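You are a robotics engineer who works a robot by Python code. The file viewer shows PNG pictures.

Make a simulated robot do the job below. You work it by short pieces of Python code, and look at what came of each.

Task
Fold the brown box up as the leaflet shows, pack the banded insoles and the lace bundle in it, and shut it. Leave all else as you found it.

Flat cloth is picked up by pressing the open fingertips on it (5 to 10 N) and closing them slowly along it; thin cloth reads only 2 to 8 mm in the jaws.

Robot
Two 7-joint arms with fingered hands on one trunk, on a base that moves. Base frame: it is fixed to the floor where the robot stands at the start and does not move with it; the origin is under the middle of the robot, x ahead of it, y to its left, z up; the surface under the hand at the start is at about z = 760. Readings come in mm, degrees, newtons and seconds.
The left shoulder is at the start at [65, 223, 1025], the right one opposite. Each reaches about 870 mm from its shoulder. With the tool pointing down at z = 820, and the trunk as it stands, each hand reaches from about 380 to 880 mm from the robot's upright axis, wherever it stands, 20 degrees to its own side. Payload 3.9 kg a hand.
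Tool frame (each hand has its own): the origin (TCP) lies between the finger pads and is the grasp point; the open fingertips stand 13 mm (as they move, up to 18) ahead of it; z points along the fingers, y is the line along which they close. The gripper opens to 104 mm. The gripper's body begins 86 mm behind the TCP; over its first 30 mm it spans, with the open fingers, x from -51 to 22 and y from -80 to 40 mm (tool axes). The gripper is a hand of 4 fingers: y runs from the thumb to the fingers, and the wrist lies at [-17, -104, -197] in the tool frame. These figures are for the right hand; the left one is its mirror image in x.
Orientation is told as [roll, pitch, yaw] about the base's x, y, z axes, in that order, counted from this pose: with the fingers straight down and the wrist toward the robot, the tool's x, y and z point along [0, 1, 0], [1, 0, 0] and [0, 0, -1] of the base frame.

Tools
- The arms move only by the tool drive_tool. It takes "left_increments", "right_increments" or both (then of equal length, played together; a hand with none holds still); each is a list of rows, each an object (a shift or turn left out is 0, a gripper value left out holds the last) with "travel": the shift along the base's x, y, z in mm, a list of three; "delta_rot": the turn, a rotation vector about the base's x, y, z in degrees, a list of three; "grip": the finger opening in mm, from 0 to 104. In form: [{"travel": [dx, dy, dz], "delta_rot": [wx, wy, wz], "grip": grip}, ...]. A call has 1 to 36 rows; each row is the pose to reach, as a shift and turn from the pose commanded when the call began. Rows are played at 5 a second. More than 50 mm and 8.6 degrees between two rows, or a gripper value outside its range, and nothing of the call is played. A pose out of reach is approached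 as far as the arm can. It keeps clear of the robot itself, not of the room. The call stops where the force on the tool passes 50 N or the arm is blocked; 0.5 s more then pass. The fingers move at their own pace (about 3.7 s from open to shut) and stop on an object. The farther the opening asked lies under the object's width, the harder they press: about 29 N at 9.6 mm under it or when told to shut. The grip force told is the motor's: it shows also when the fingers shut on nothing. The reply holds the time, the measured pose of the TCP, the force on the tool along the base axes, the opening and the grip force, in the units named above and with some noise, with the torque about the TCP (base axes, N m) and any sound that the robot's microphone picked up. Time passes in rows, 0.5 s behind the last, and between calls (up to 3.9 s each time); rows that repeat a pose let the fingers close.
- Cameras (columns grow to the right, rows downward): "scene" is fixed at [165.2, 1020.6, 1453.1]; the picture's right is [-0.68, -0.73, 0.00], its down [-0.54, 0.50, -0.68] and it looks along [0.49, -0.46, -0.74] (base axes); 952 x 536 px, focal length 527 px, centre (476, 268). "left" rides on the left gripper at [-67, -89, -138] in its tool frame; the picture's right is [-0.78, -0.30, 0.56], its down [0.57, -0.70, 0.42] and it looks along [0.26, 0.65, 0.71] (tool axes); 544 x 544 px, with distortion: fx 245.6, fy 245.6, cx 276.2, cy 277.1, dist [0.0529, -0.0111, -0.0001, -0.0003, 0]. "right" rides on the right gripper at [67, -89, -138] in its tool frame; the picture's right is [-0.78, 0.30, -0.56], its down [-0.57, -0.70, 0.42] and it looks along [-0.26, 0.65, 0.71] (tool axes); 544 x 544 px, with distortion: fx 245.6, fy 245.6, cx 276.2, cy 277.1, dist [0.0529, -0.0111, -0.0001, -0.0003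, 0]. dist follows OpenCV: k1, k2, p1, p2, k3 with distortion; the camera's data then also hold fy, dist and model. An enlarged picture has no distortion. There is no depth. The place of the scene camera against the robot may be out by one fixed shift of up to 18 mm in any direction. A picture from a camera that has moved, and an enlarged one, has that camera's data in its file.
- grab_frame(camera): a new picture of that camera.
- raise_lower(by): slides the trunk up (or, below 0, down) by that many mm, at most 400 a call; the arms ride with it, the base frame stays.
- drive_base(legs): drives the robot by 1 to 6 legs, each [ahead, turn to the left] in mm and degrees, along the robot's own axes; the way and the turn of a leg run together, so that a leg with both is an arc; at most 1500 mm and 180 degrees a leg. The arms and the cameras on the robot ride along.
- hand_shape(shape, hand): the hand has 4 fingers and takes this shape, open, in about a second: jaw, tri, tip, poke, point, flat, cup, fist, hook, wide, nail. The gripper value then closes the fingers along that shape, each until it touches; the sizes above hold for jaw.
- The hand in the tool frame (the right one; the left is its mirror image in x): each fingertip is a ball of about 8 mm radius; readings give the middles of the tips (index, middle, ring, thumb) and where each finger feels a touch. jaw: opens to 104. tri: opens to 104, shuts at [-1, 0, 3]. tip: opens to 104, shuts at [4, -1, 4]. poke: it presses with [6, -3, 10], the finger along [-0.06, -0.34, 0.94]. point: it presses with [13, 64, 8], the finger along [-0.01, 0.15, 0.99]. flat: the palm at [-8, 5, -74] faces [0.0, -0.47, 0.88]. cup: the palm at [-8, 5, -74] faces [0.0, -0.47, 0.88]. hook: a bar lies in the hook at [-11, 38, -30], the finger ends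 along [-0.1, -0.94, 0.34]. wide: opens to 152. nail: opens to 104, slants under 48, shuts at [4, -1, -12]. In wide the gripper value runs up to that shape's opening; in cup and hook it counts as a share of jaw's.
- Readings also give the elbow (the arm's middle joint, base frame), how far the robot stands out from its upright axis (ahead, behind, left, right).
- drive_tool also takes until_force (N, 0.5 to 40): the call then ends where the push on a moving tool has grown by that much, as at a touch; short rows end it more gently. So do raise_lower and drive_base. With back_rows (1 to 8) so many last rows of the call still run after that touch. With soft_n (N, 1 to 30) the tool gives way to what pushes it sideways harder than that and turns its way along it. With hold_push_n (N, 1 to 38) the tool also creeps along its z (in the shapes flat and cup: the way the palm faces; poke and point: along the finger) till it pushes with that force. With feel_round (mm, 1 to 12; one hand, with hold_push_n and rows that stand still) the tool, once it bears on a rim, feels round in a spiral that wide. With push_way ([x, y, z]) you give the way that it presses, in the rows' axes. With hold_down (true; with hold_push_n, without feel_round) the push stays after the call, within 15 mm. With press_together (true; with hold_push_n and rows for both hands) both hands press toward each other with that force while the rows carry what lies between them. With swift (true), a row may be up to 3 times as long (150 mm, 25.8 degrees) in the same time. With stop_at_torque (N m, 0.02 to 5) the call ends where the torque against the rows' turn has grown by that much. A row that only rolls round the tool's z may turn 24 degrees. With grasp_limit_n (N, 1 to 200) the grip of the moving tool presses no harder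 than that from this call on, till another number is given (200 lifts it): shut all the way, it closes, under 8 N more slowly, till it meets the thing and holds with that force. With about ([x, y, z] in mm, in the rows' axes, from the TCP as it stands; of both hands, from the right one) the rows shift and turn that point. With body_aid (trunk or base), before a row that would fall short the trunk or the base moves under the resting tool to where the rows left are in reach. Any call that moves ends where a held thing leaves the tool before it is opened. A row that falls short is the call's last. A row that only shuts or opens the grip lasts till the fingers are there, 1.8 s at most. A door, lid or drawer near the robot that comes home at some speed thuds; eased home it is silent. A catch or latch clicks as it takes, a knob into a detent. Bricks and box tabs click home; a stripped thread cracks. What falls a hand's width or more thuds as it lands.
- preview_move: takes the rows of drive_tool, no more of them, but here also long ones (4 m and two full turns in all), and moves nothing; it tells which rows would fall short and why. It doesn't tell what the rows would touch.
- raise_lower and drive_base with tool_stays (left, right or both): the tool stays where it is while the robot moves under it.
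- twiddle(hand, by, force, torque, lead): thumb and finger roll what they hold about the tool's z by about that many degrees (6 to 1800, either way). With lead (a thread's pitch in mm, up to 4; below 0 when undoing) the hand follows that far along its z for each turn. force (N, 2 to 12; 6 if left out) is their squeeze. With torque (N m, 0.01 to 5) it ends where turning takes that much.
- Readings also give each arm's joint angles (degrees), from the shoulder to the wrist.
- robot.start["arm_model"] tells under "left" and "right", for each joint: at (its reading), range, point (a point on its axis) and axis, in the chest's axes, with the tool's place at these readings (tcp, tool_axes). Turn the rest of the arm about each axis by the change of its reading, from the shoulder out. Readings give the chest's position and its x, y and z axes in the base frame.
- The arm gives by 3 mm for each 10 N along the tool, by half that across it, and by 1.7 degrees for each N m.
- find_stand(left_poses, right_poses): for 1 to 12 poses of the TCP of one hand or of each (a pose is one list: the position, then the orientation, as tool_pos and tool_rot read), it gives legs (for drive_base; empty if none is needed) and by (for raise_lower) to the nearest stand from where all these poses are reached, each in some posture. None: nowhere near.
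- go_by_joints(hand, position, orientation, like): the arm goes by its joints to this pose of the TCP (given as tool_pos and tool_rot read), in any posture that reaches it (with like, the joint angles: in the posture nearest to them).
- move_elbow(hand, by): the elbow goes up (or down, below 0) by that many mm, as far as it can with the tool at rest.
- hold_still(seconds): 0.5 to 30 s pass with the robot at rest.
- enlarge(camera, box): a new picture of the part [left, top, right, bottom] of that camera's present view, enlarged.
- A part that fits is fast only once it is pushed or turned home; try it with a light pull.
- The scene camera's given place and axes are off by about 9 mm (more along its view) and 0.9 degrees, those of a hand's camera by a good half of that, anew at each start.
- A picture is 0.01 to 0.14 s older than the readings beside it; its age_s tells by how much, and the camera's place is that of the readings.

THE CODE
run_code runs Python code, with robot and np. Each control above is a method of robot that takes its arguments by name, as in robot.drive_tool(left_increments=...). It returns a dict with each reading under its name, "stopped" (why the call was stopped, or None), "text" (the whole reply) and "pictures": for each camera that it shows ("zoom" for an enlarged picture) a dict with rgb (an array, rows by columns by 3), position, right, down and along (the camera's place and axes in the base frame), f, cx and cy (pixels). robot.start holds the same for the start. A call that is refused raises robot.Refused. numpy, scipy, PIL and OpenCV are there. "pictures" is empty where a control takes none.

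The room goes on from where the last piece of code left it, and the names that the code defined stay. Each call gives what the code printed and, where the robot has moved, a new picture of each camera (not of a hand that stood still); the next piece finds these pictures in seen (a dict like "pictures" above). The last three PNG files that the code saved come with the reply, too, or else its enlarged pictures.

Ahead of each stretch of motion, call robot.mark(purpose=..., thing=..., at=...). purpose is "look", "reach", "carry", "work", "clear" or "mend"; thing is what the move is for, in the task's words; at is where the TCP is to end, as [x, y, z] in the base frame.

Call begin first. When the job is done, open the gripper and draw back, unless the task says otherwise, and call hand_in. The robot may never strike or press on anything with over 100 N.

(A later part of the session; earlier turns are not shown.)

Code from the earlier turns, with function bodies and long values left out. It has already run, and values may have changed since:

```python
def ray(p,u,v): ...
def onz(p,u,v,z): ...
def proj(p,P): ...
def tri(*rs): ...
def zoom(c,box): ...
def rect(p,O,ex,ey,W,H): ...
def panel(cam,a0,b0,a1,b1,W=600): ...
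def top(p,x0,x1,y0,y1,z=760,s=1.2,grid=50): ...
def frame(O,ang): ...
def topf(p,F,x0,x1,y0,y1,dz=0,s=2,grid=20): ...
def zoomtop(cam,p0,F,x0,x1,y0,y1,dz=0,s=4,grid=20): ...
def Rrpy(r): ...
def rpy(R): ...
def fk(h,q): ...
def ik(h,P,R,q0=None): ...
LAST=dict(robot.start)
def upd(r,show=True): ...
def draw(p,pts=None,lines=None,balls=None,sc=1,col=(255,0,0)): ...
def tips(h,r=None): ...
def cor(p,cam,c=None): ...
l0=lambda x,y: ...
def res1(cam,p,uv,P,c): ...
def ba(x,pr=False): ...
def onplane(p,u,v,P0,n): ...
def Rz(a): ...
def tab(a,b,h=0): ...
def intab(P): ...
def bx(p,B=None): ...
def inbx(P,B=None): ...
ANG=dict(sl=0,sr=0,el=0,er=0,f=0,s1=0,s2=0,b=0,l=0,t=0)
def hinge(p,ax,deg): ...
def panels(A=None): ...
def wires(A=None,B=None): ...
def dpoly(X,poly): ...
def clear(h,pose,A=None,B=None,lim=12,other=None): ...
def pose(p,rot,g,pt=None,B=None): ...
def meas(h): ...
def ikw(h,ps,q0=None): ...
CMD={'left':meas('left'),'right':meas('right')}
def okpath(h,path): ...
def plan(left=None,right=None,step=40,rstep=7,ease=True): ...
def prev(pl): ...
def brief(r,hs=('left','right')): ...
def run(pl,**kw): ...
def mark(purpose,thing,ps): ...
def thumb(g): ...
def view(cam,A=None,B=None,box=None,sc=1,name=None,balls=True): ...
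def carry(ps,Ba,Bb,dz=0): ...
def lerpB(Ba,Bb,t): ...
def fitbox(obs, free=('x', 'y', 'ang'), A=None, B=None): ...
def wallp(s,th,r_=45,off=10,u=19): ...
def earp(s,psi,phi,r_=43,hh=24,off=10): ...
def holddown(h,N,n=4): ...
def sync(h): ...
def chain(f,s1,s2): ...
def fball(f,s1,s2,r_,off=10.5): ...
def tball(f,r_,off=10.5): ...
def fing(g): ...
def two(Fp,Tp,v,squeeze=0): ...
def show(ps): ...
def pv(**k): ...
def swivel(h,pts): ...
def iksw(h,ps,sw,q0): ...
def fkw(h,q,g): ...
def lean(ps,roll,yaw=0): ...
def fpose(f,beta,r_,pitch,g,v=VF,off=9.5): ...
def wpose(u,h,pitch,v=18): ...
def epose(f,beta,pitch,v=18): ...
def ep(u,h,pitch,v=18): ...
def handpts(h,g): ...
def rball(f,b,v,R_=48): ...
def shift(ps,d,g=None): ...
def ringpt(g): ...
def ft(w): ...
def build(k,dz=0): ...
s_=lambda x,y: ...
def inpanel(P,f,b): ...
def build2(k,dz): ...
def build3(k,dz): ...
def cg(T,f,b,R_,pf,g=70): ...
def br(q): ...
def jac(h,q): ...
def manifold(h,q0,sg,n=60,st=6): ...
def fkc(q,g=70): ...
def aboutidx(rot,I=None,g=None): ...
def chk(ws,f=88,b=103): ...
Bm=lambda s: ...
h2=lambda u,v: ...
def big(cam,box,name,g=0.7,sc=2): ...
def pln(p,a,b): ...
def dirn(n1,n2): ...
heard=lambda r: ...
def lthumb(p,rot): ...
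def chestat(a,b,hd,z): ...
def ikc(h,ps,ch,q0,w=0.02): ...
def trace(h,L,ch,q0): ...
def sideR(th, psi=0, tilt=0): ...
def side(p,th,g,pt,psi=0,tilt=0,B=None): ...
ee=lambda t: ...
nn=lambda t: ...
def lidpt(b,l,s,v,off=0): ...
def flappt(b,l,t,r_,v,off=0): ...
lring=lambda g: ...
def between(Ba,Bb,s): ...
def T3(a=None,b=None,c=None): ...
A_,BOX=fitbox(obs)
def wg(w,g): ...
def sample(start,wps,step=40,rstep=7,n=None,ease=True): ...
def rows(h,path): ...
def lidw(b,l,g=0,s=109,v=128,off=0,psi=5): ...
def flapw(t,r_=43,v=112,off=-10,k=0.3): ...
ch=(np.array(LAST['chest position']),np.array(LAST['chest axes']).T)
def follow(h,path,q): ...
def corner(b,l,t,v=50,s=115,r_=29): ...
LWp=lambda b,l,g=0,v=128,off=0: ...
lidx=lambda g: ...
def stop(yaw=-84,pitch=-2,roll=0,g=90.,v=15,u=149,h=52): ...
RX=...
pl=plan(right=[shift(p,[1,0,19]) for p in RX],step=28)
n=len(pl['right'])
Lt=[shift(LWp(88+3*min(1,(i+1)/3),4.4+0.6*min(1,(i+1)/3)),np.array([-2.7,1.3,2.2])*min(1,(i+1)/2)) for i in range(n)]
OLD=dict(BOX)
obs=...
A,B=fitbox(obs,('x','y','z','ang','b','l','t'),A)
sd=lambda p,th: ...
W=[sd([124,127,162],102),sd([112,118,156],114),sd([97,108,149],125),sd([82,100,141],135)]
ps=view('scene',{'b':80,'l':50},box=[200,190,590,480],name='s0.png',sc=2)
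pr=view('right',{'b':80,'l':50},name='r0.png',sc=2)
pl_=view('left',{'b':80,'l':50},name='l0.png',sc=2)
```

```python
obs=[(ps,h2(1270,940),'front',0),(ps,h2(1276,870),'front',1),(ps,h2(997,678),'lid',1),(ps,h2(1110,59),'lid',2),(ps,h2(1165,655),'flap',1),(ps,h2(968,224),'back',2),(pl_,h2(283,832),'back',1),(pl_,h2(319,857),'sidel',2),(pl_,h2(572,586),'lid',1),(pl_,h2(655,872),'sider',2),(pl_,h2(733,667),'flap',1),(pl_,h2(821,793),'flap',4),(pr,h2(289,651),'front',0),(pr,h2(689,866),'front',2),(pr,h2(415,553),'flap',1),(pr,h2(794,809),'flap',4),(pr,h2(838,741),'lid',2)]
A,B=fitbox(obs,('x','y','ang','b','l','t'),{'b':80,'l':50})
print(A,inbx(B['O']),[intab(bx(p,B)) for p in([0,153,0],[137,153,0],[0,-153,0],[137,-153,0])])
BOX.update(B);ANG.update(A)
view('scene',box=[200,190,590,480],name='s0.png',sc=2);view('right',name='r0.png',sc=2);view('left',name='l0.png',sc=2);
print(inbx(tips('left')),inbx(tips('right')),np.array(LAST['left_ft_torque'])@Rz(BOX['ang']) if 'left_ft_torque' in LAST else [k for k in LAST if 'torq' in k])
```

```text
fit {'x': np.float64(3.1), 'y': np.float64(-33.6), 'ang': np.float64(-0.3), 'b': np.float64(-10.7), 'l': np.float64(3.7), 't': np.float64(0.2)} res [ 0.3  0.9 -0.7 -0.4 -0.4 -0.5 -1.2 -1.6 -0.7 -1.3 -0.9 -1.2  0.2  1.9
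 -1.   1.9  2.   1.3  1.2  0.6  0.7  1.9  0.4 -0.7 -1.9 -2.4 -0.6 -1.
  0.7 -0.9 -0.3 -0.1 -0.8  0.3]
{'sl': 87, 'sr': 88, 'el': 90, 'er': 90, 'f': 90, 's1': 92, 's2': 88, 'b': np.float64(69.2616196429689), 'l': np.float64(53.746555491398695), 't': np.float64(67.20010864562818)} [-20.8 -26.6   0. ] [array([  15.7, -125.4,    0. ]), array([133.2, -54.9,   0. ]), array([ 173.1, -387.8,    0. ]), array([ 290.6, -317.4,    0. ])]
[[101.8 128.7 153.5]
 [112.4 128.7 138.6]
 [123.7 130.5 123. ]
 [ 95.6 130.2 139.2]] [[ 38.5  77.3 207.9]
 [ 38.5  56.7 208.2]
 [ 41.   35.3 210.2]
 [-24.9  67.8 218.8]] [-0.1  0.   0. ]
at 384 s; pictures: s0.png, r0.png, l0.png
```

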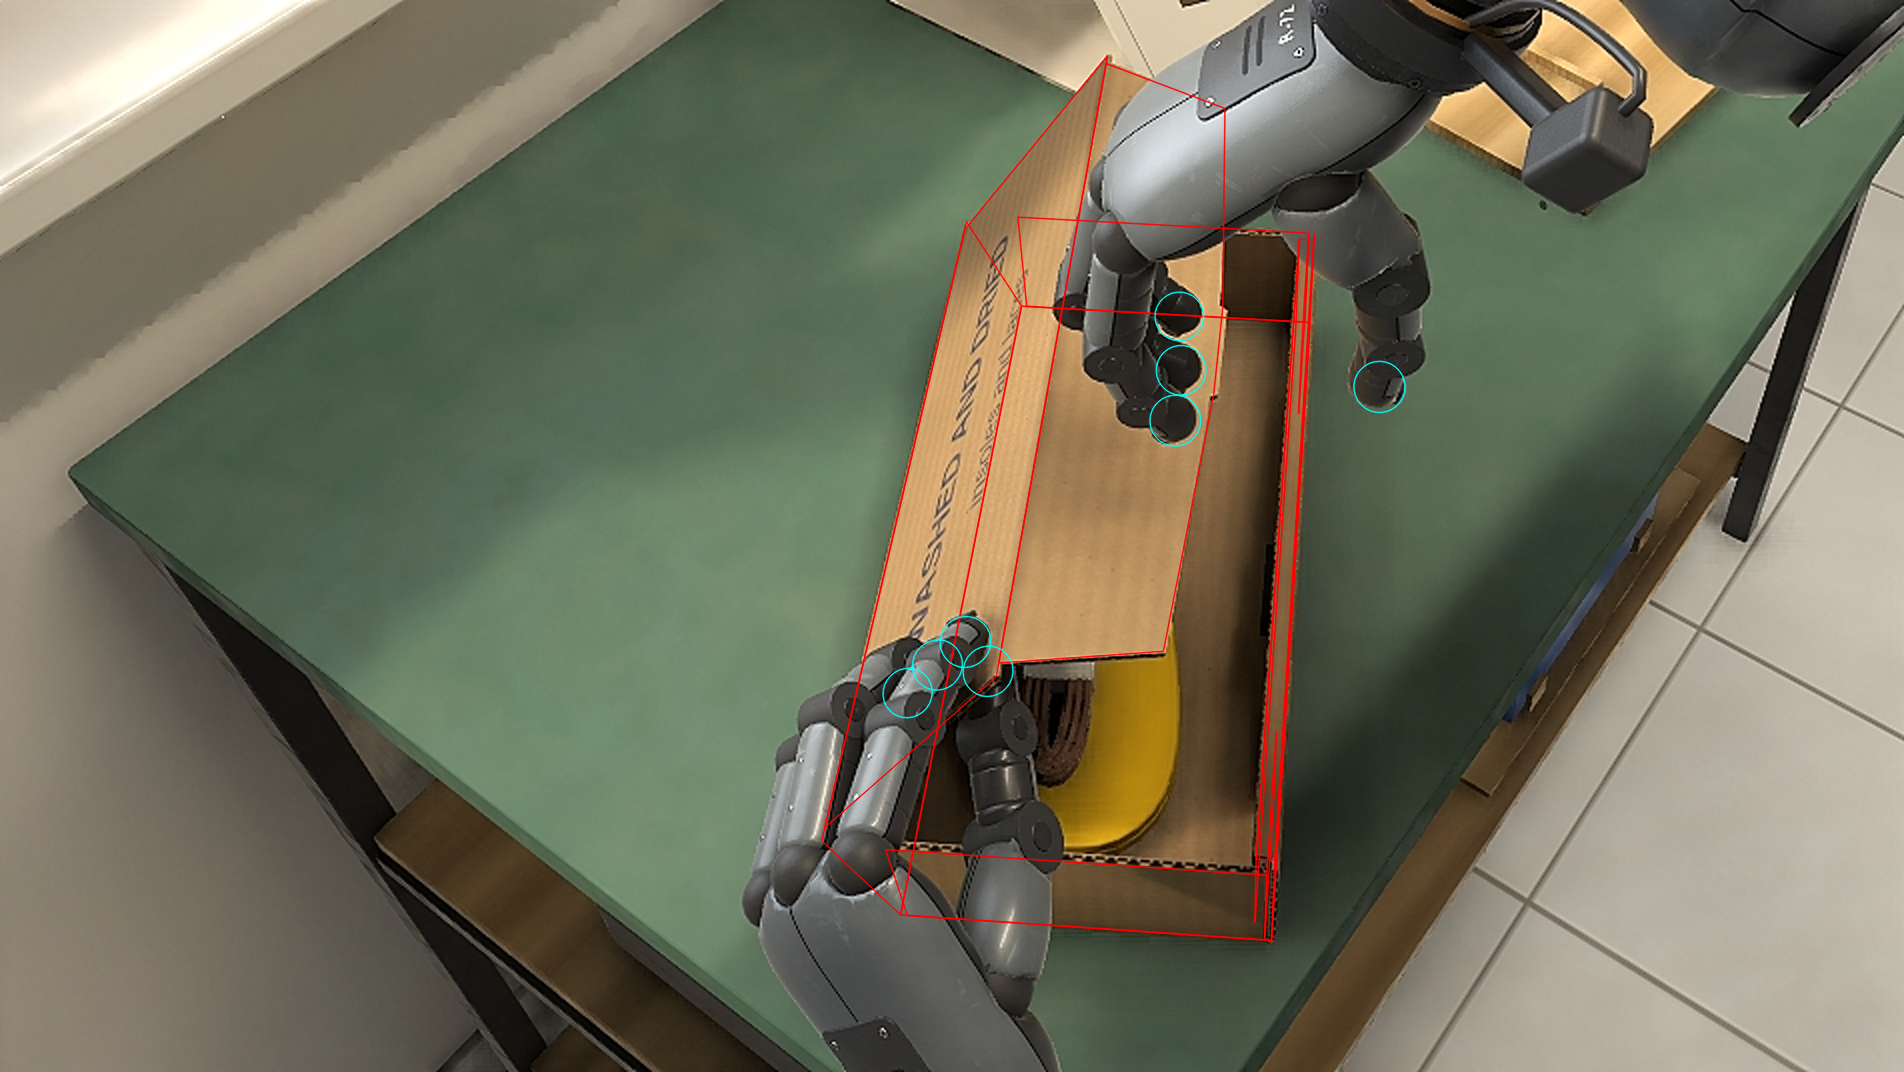

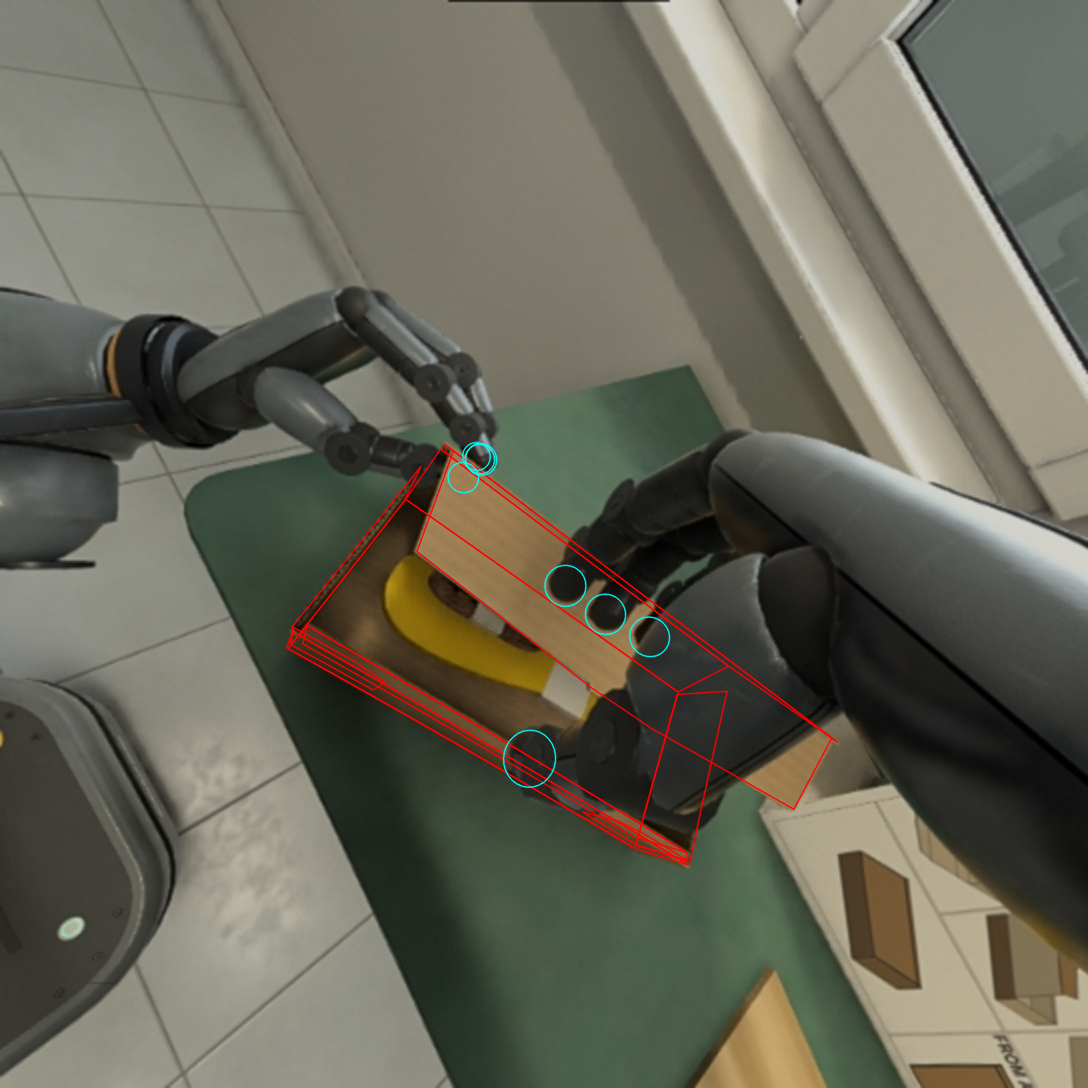

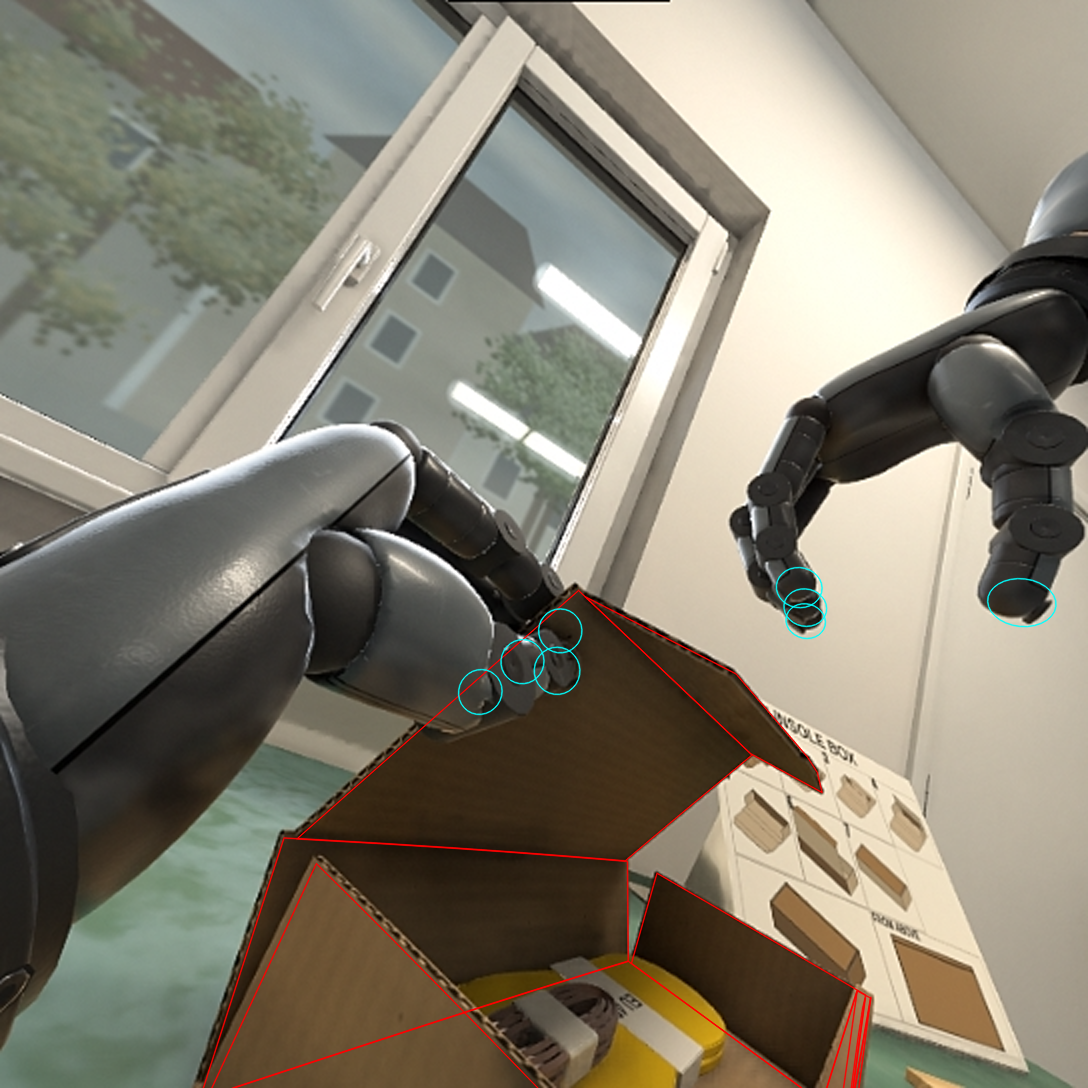

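```python
def LP(b,l,th,g=0,v=129,off=0): return side(lidpt(b,l,105.5,v,off),th,g,[0,0,3.5],4.7,0)
print(show(CMD['left']),show(LP(69.3,53.7,135)))
for b,l,th in((69,54,135),(68,64,136),(68,73,138),(68,73,135),(68,78,138)):
    print(b,l,th,clear('left',LP(b,l,th),{'b':b,'l':l},lim=45,other=corner(b,l,70,v=40)),clear('left',LP(b,l,th,24,v=172),{'b':b,'l':l},lim=45))
L=[('c',corner(68,73,70,v=40)),('c',corner(68,76,100,v=40)),('c',corner(70,88,98,v=40))]
trace('right',L,ch,LAST['right_joint angles'])
for n,p in L: print(show(p))
for b,l,t in((68,73,70),(68,76,100),(70,82,98),(70,88,98)):
    print(b,l,t,'tip',flappt(b,l,t,59,0),'corner',flappt(b,l,t,50.5,0),'thumb',flappt(b,l,t,29,0,-10))
```

```text
(array([102.4, 130.6, 140.8]), array([-95. , -45. ,   0.3]), 0.0) (array([100.6, 132.5, 144.8]), array([-94.7, -45. ,   0. ]), 0.0)
69 54 135 ['lid-index -2', 'flap-index 8', 'table-wrist 21'] ['lid-index 21', 'flap-index 27']
68 64 136 ['lid-index -1', 'flap-index 9', 'table-wrist 12'] ['lid-middle 22', 'flap-index 29', 'table-wrist 42']
68 73 138 ['sidel-thumb1 34', 'lid-ring -2', 'flap-index 10', 'table-wrist 4'] ['sidel-thumb 43', 'lid-middle 21', 'flap-index 30', 'table-wrist 32']
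68 73 135 ['sidel-thumb1 35', 'lid-ring -3', 'flap-index 11', 'table-wrist 6'] ['sidel-thumb 44', 'lid-middle 21', 'flap-index 31', 'table-wrist 33']
68 78 138 ['sidel-thumb1 28', 'lid-ring -4', 'flap-index 11', 'table-wrist -1'] ['sidel-thumb 36', 'lid-middle 20', 'flap-index 31', 'table-wrist 27']
   c [ 32.  57. -47. 136.  30. -68.  48.] err 0.0 elbow [-144. -580.  239.] wrist [  15. -277.  316.]
   c [  6.  51. -42. 135.  -6. -42.  51.] err 0.0 elbow [-246. -579.  174.] wrist [ -38. -309.  237.]
   c [-14.  36. -34. 127. -26. -19.  48.] err 0.0 elbow [-347. -527.  127.] wrist [ -68. -327.  165.]
(array([ 52.7,  40. , 136.3]), array([-0. , -8.2,  0. ]), np.float64(29.6))
(array([ 51.5,  40. , 123.3]), array([  0. , -31.4,   0. ]), np.float64(27.2))
(array([36.1, 40. , 96.3]), array([ -0., -44.,   0.]), np.float64(27.4))
68 73 70 tip [  9.8   0.  105.6] corner [ 17.1   0.  110. ] thumb [ 30.4   0.  129.6]
68 76 100 tip [30.5  0.  77.7] corner [34.2  0.  85.3] thumb [ 34.7   0.  109. ]
70 82 98 tip [24.9  0.  61. ] corner [27.8  0.  69. ] thumb [25.7  0.  92.6]
70 88 98 tip [25.2  0.  47.1] corner [27.2  0.  55.4] thumb [22.7  0.  78.6]
at 384 s; pictures: none, as the robot has not moved
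```

```python
T=lean(shift(LP(68.5,72,138),[1,-1.5,-3]),6)
print(clear('left',T,{'b':68.5,'l':72},lim=45))
C0=corner(68.5,72,67,v=40)
PC=shift(C0,[0,0,20],36.)
pl=plan(left=[T],right=[PC],step=12)
for a,b in zip(pl['left'],pl['right']): print(show(a)[0],show(b)[0],clear('right',b,other=a,lim=5))
mark('work','brown box (fold the lid forward)',T)
r=run(pl)
ANG.update(b=68.5,l=72)
ps=view('scene',box=[250,190,590,480],name='s0.png',sc=2);pr=view('right',name='r0.png',sc=2);pl_=view('left',name='l0.png',sc=2);
```

```text
['sidel-thumb1 36', 'lid-ring -3', 'flap-index 12', 'table-wrist 20']
[101.4 130.6 139.9] [ 11.2  66.  214.5] []
[ 99.2 130.6 138. ] [ 15.2  63.5 209.1] []
[ 96.3 130.7 135.5] [ 20.5  60.2 201.9] []
[ 93.3 130.7 133. ] [ 25.8  56.9 194.8] []
[ 90.4 130.8 130.5] [ 31.1  53.6 187.6] []
[ 87.5 130.8 128. ] [ 36.4  50.3 180.4] []
[ 84.6 130.9 125.4] [ 41.8  47.  173.3] ['flap-index -1']
[ 81.6 130.9 122.9] [ 47.1  43.6 166.1] ['flap-middle -8']
[ 79.5 131.  121. ] [ 51.1  41.2 160.7] ['lid-middle 2', 'flap-middle -8']
[ 78.4 131.  120.2] [ 52.9  40.  158.2] ['lid-index 0', 'flap-ring -8']
t 386.6 stopped: None {'left_touch': [[-7.0, 0.9, 4.1], [10.4, 1.4, 4.2], [29.7, 2.0, 0.7], [1.0, -1.6, 1.9]], "left joints allow a turn about the tool's z of": [360.0, -170.0], "right joints allow a turn about the tool's z of": [110.0, -230.0]}
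  left box [ 76.2 131.9 124.4] rot [-86.1 -48.4  -6.2] F(box) [ 0.1 -0.5  4.6] gap 0.0 gf 29.9 err [-2.2  0.9  4.2]
    tips [[73.4, 128.3, 132.8], [88.8, 126.8, 122.6], [103.3, 131.6, 109.6], [71.5, 130.7, 117.5]] q [-15.  14. -29. 104. -15.  33.  70.]
  right box [ 53.2  40.3 157.3] rot [ 0.1 -5.7 -0. ] F(box) [ 0.6  0.8 -0.3] gap 36.5 gf 0.1 err [ 0.3  0.3 -0.9]
    tips [[78.4, 49.1, 155.9], [79.5, 29.0, 156.1], [79.4, 8.6, 159.1], [27.0, 40.2, 151.0]] q [ 37.  58. -46. 136.  38. -72.  48.]
at 387 s; pictures: scene, right, left, s0.png, r0.png, l0.png
```

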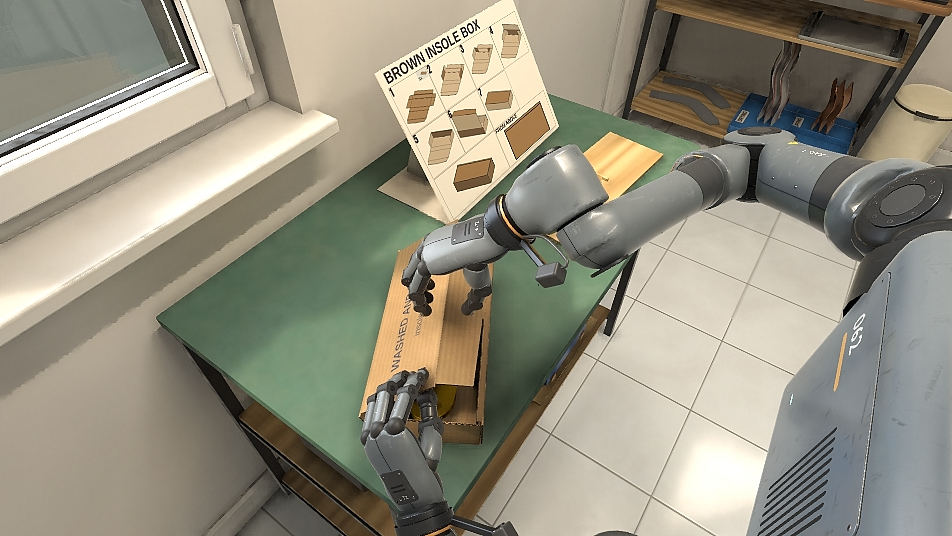

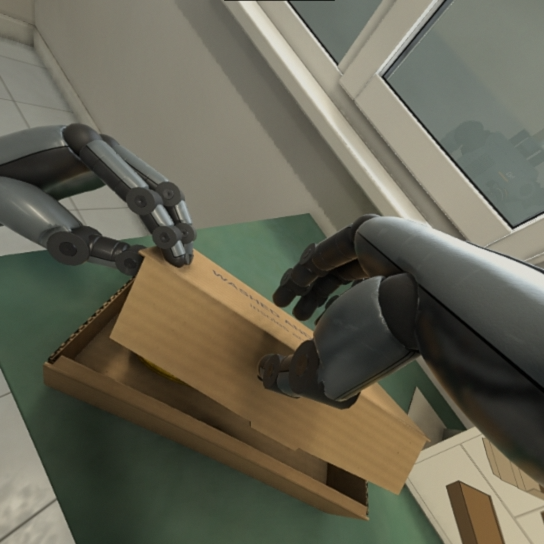

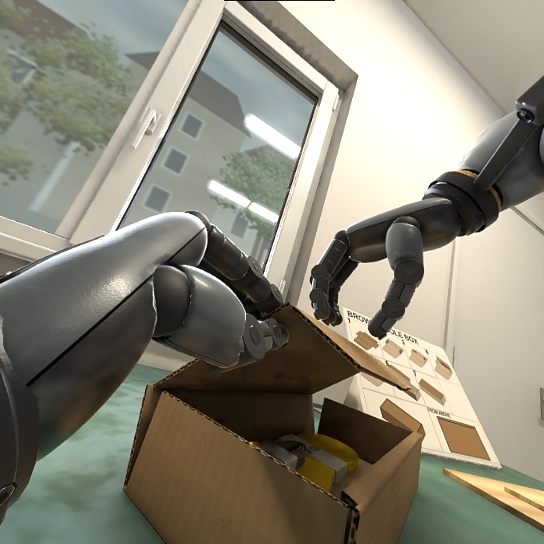

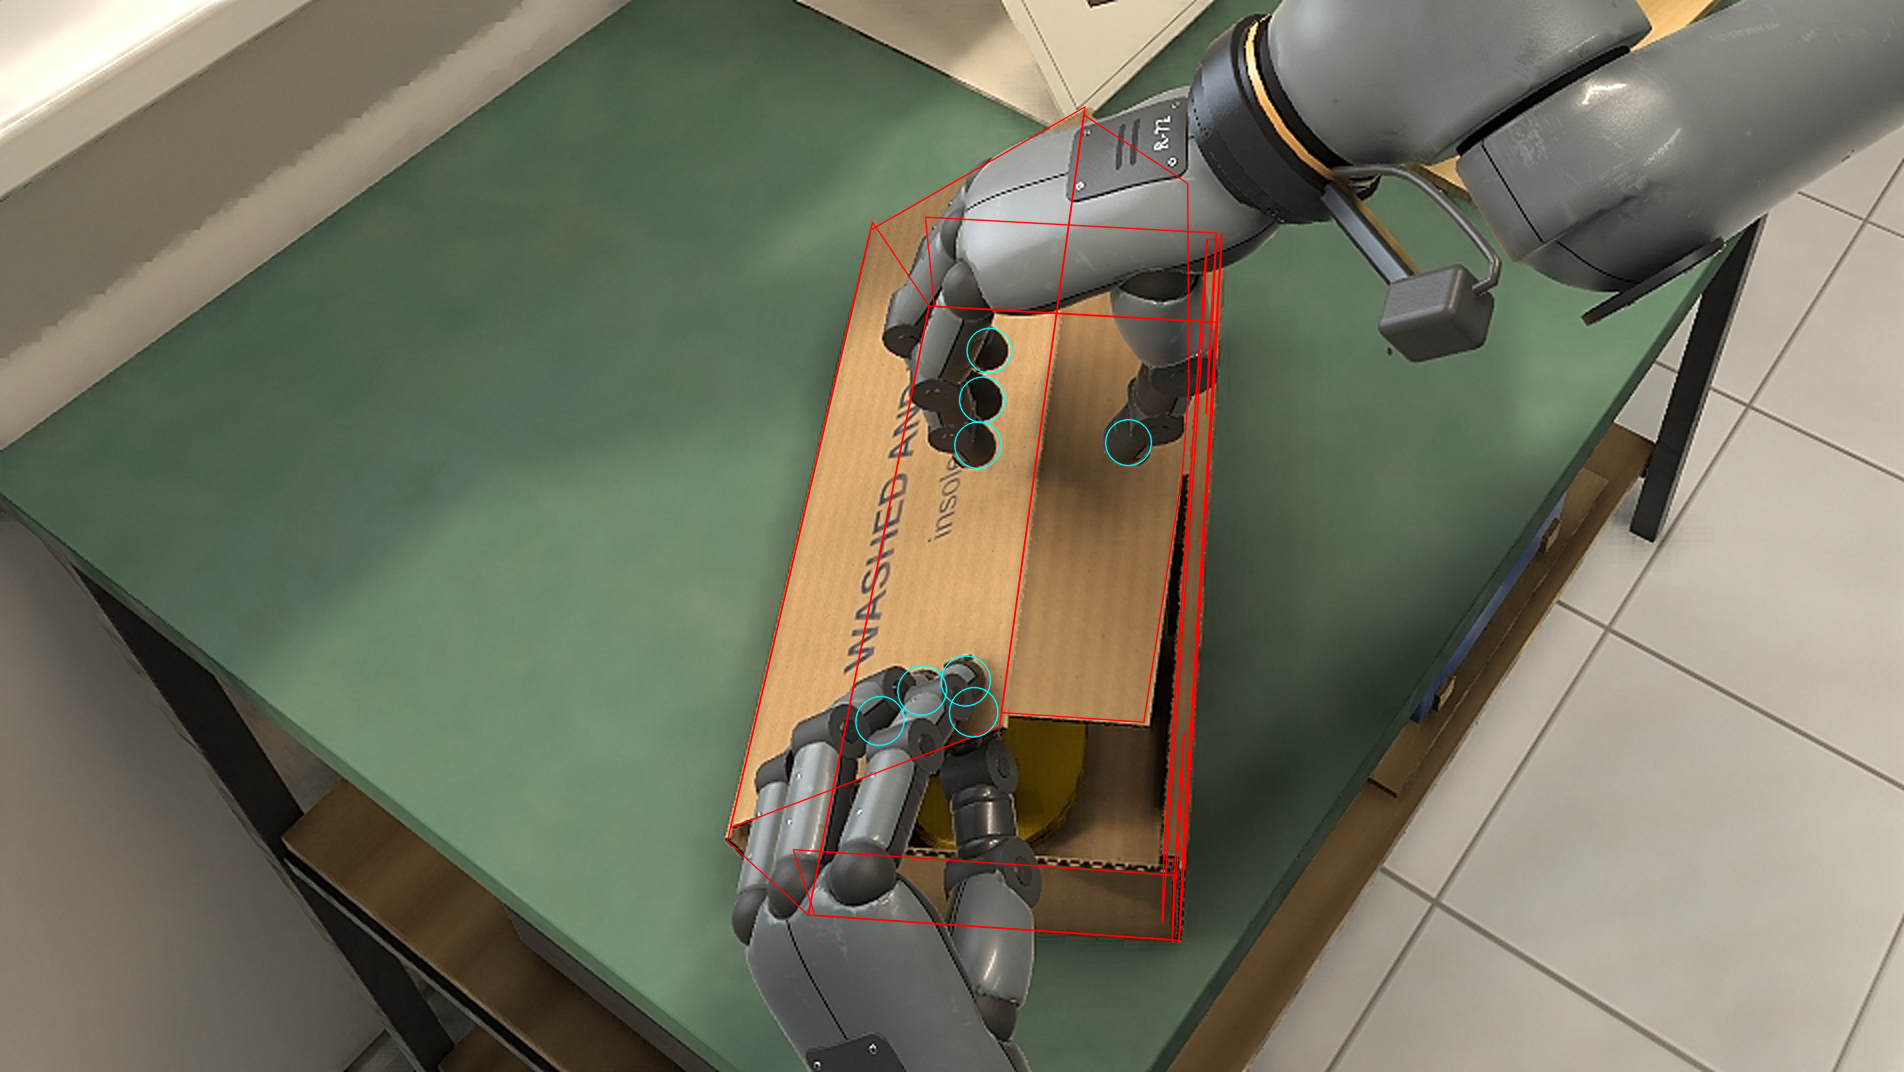

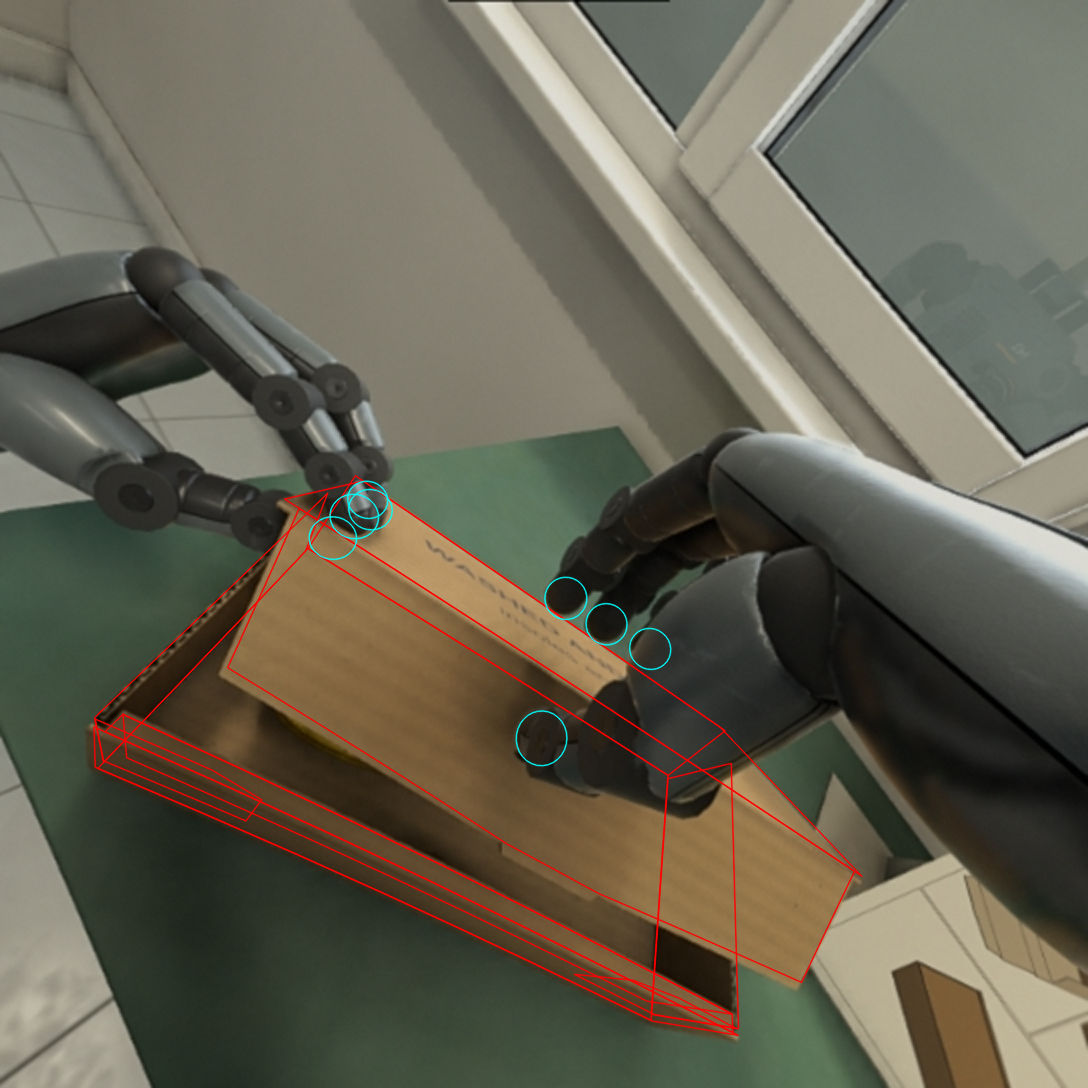

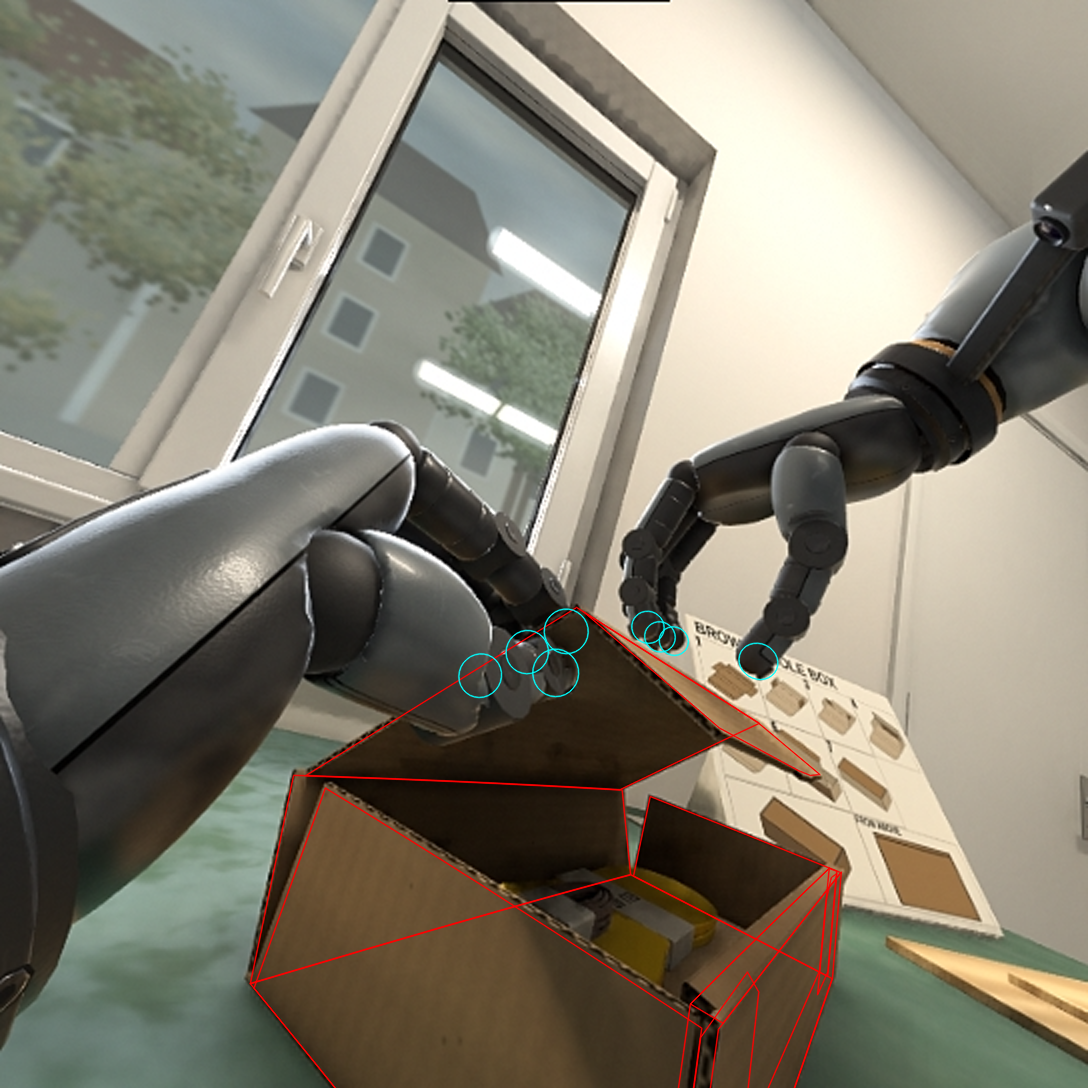

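```python
from scipy.optimize import brentq
def cg(b,l,t,r_=29,g=32.,v=40,dh=0):
    Tp=flappt(b,l,t,r_,v,-10)
    s=brentq(lambda s:np.linalg.norm(lidpt(b,l,s,v,-10)-Tp)-g-16.5,60,135)
    return shift(two(lidpt(b,l,s,v,-10),Tp,v),[0,0,dh],g)
sync('right')
C1=cg(68.7,72.3,69,dh=1);C2=cg(68.7,72.6,80,dh=-2.5)
print(show(C1),show(C2))
mark('reach','brown box (lid and flap)',C2)
r=run(plan(right=[C1,C2],step=7,rstep=4))
ANG.update(b=68.7,l=72.5,t=80)
ps=view('scene',box=[250,190,590,480],name='s0.png',sc=2);pr=view('right',name='r0.png',sc=2);pl_=view('left',name='l0.png',sc=2);
```

```text
(array([ 53.5,  40. , 136.8]), array([ 0. , -4.7,  0. ]), 32.0) (array([ 54.1,  40. , 129.4]), array([ -0. , -10.7,   0. ]), 32.0)
t 388.4 stopped: None {'left_touch': [[-6.8, 0.1, 3.6], [12.0, 1.5, 3.8], [30.5, 2.6, -0.4], [1.2, -2.9, 2.3]], 'right_touch': [None, None, None, [-0.2, -21.2, 9.0]], "right joints allow a turn about the tool's z of": [60.0, -230.0]}
  left box [ 74.5 132.6 121.7] rot [-86.  -48.3  -6.4] F(box) [-0.4 -0.2  2.5] gap 0.0 gf 29.1 err [-3.9  1.6  1.5]
    tips [[71.7, 128.9, 130.1], [87.1, 127.4, 119.8], [101.2, 132.6, 106.5], [69.7, 131.4, 114.8]] q [-15.  15. -29. 104. -15.  33.  70.]
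  right box [ 53.6  40.3 129.8] rot [  0.3 -10.4  -0. ] F(box) [-0.4  0.1  1.9] gap 32.7 gf 0.1 err [-0.5  0.3  0.4]
    tips [[76.8, 49.1, 130.5], [78.0, 29.4, 129.9], [76.9, 7.7, 132.6], [30.6, 40.5, 122.3]] q [ 30.  58. -48. 136.  27. -65.  50.]
at 388 s; pictures: scene, right, s0.png, r0.png, l0.png
```

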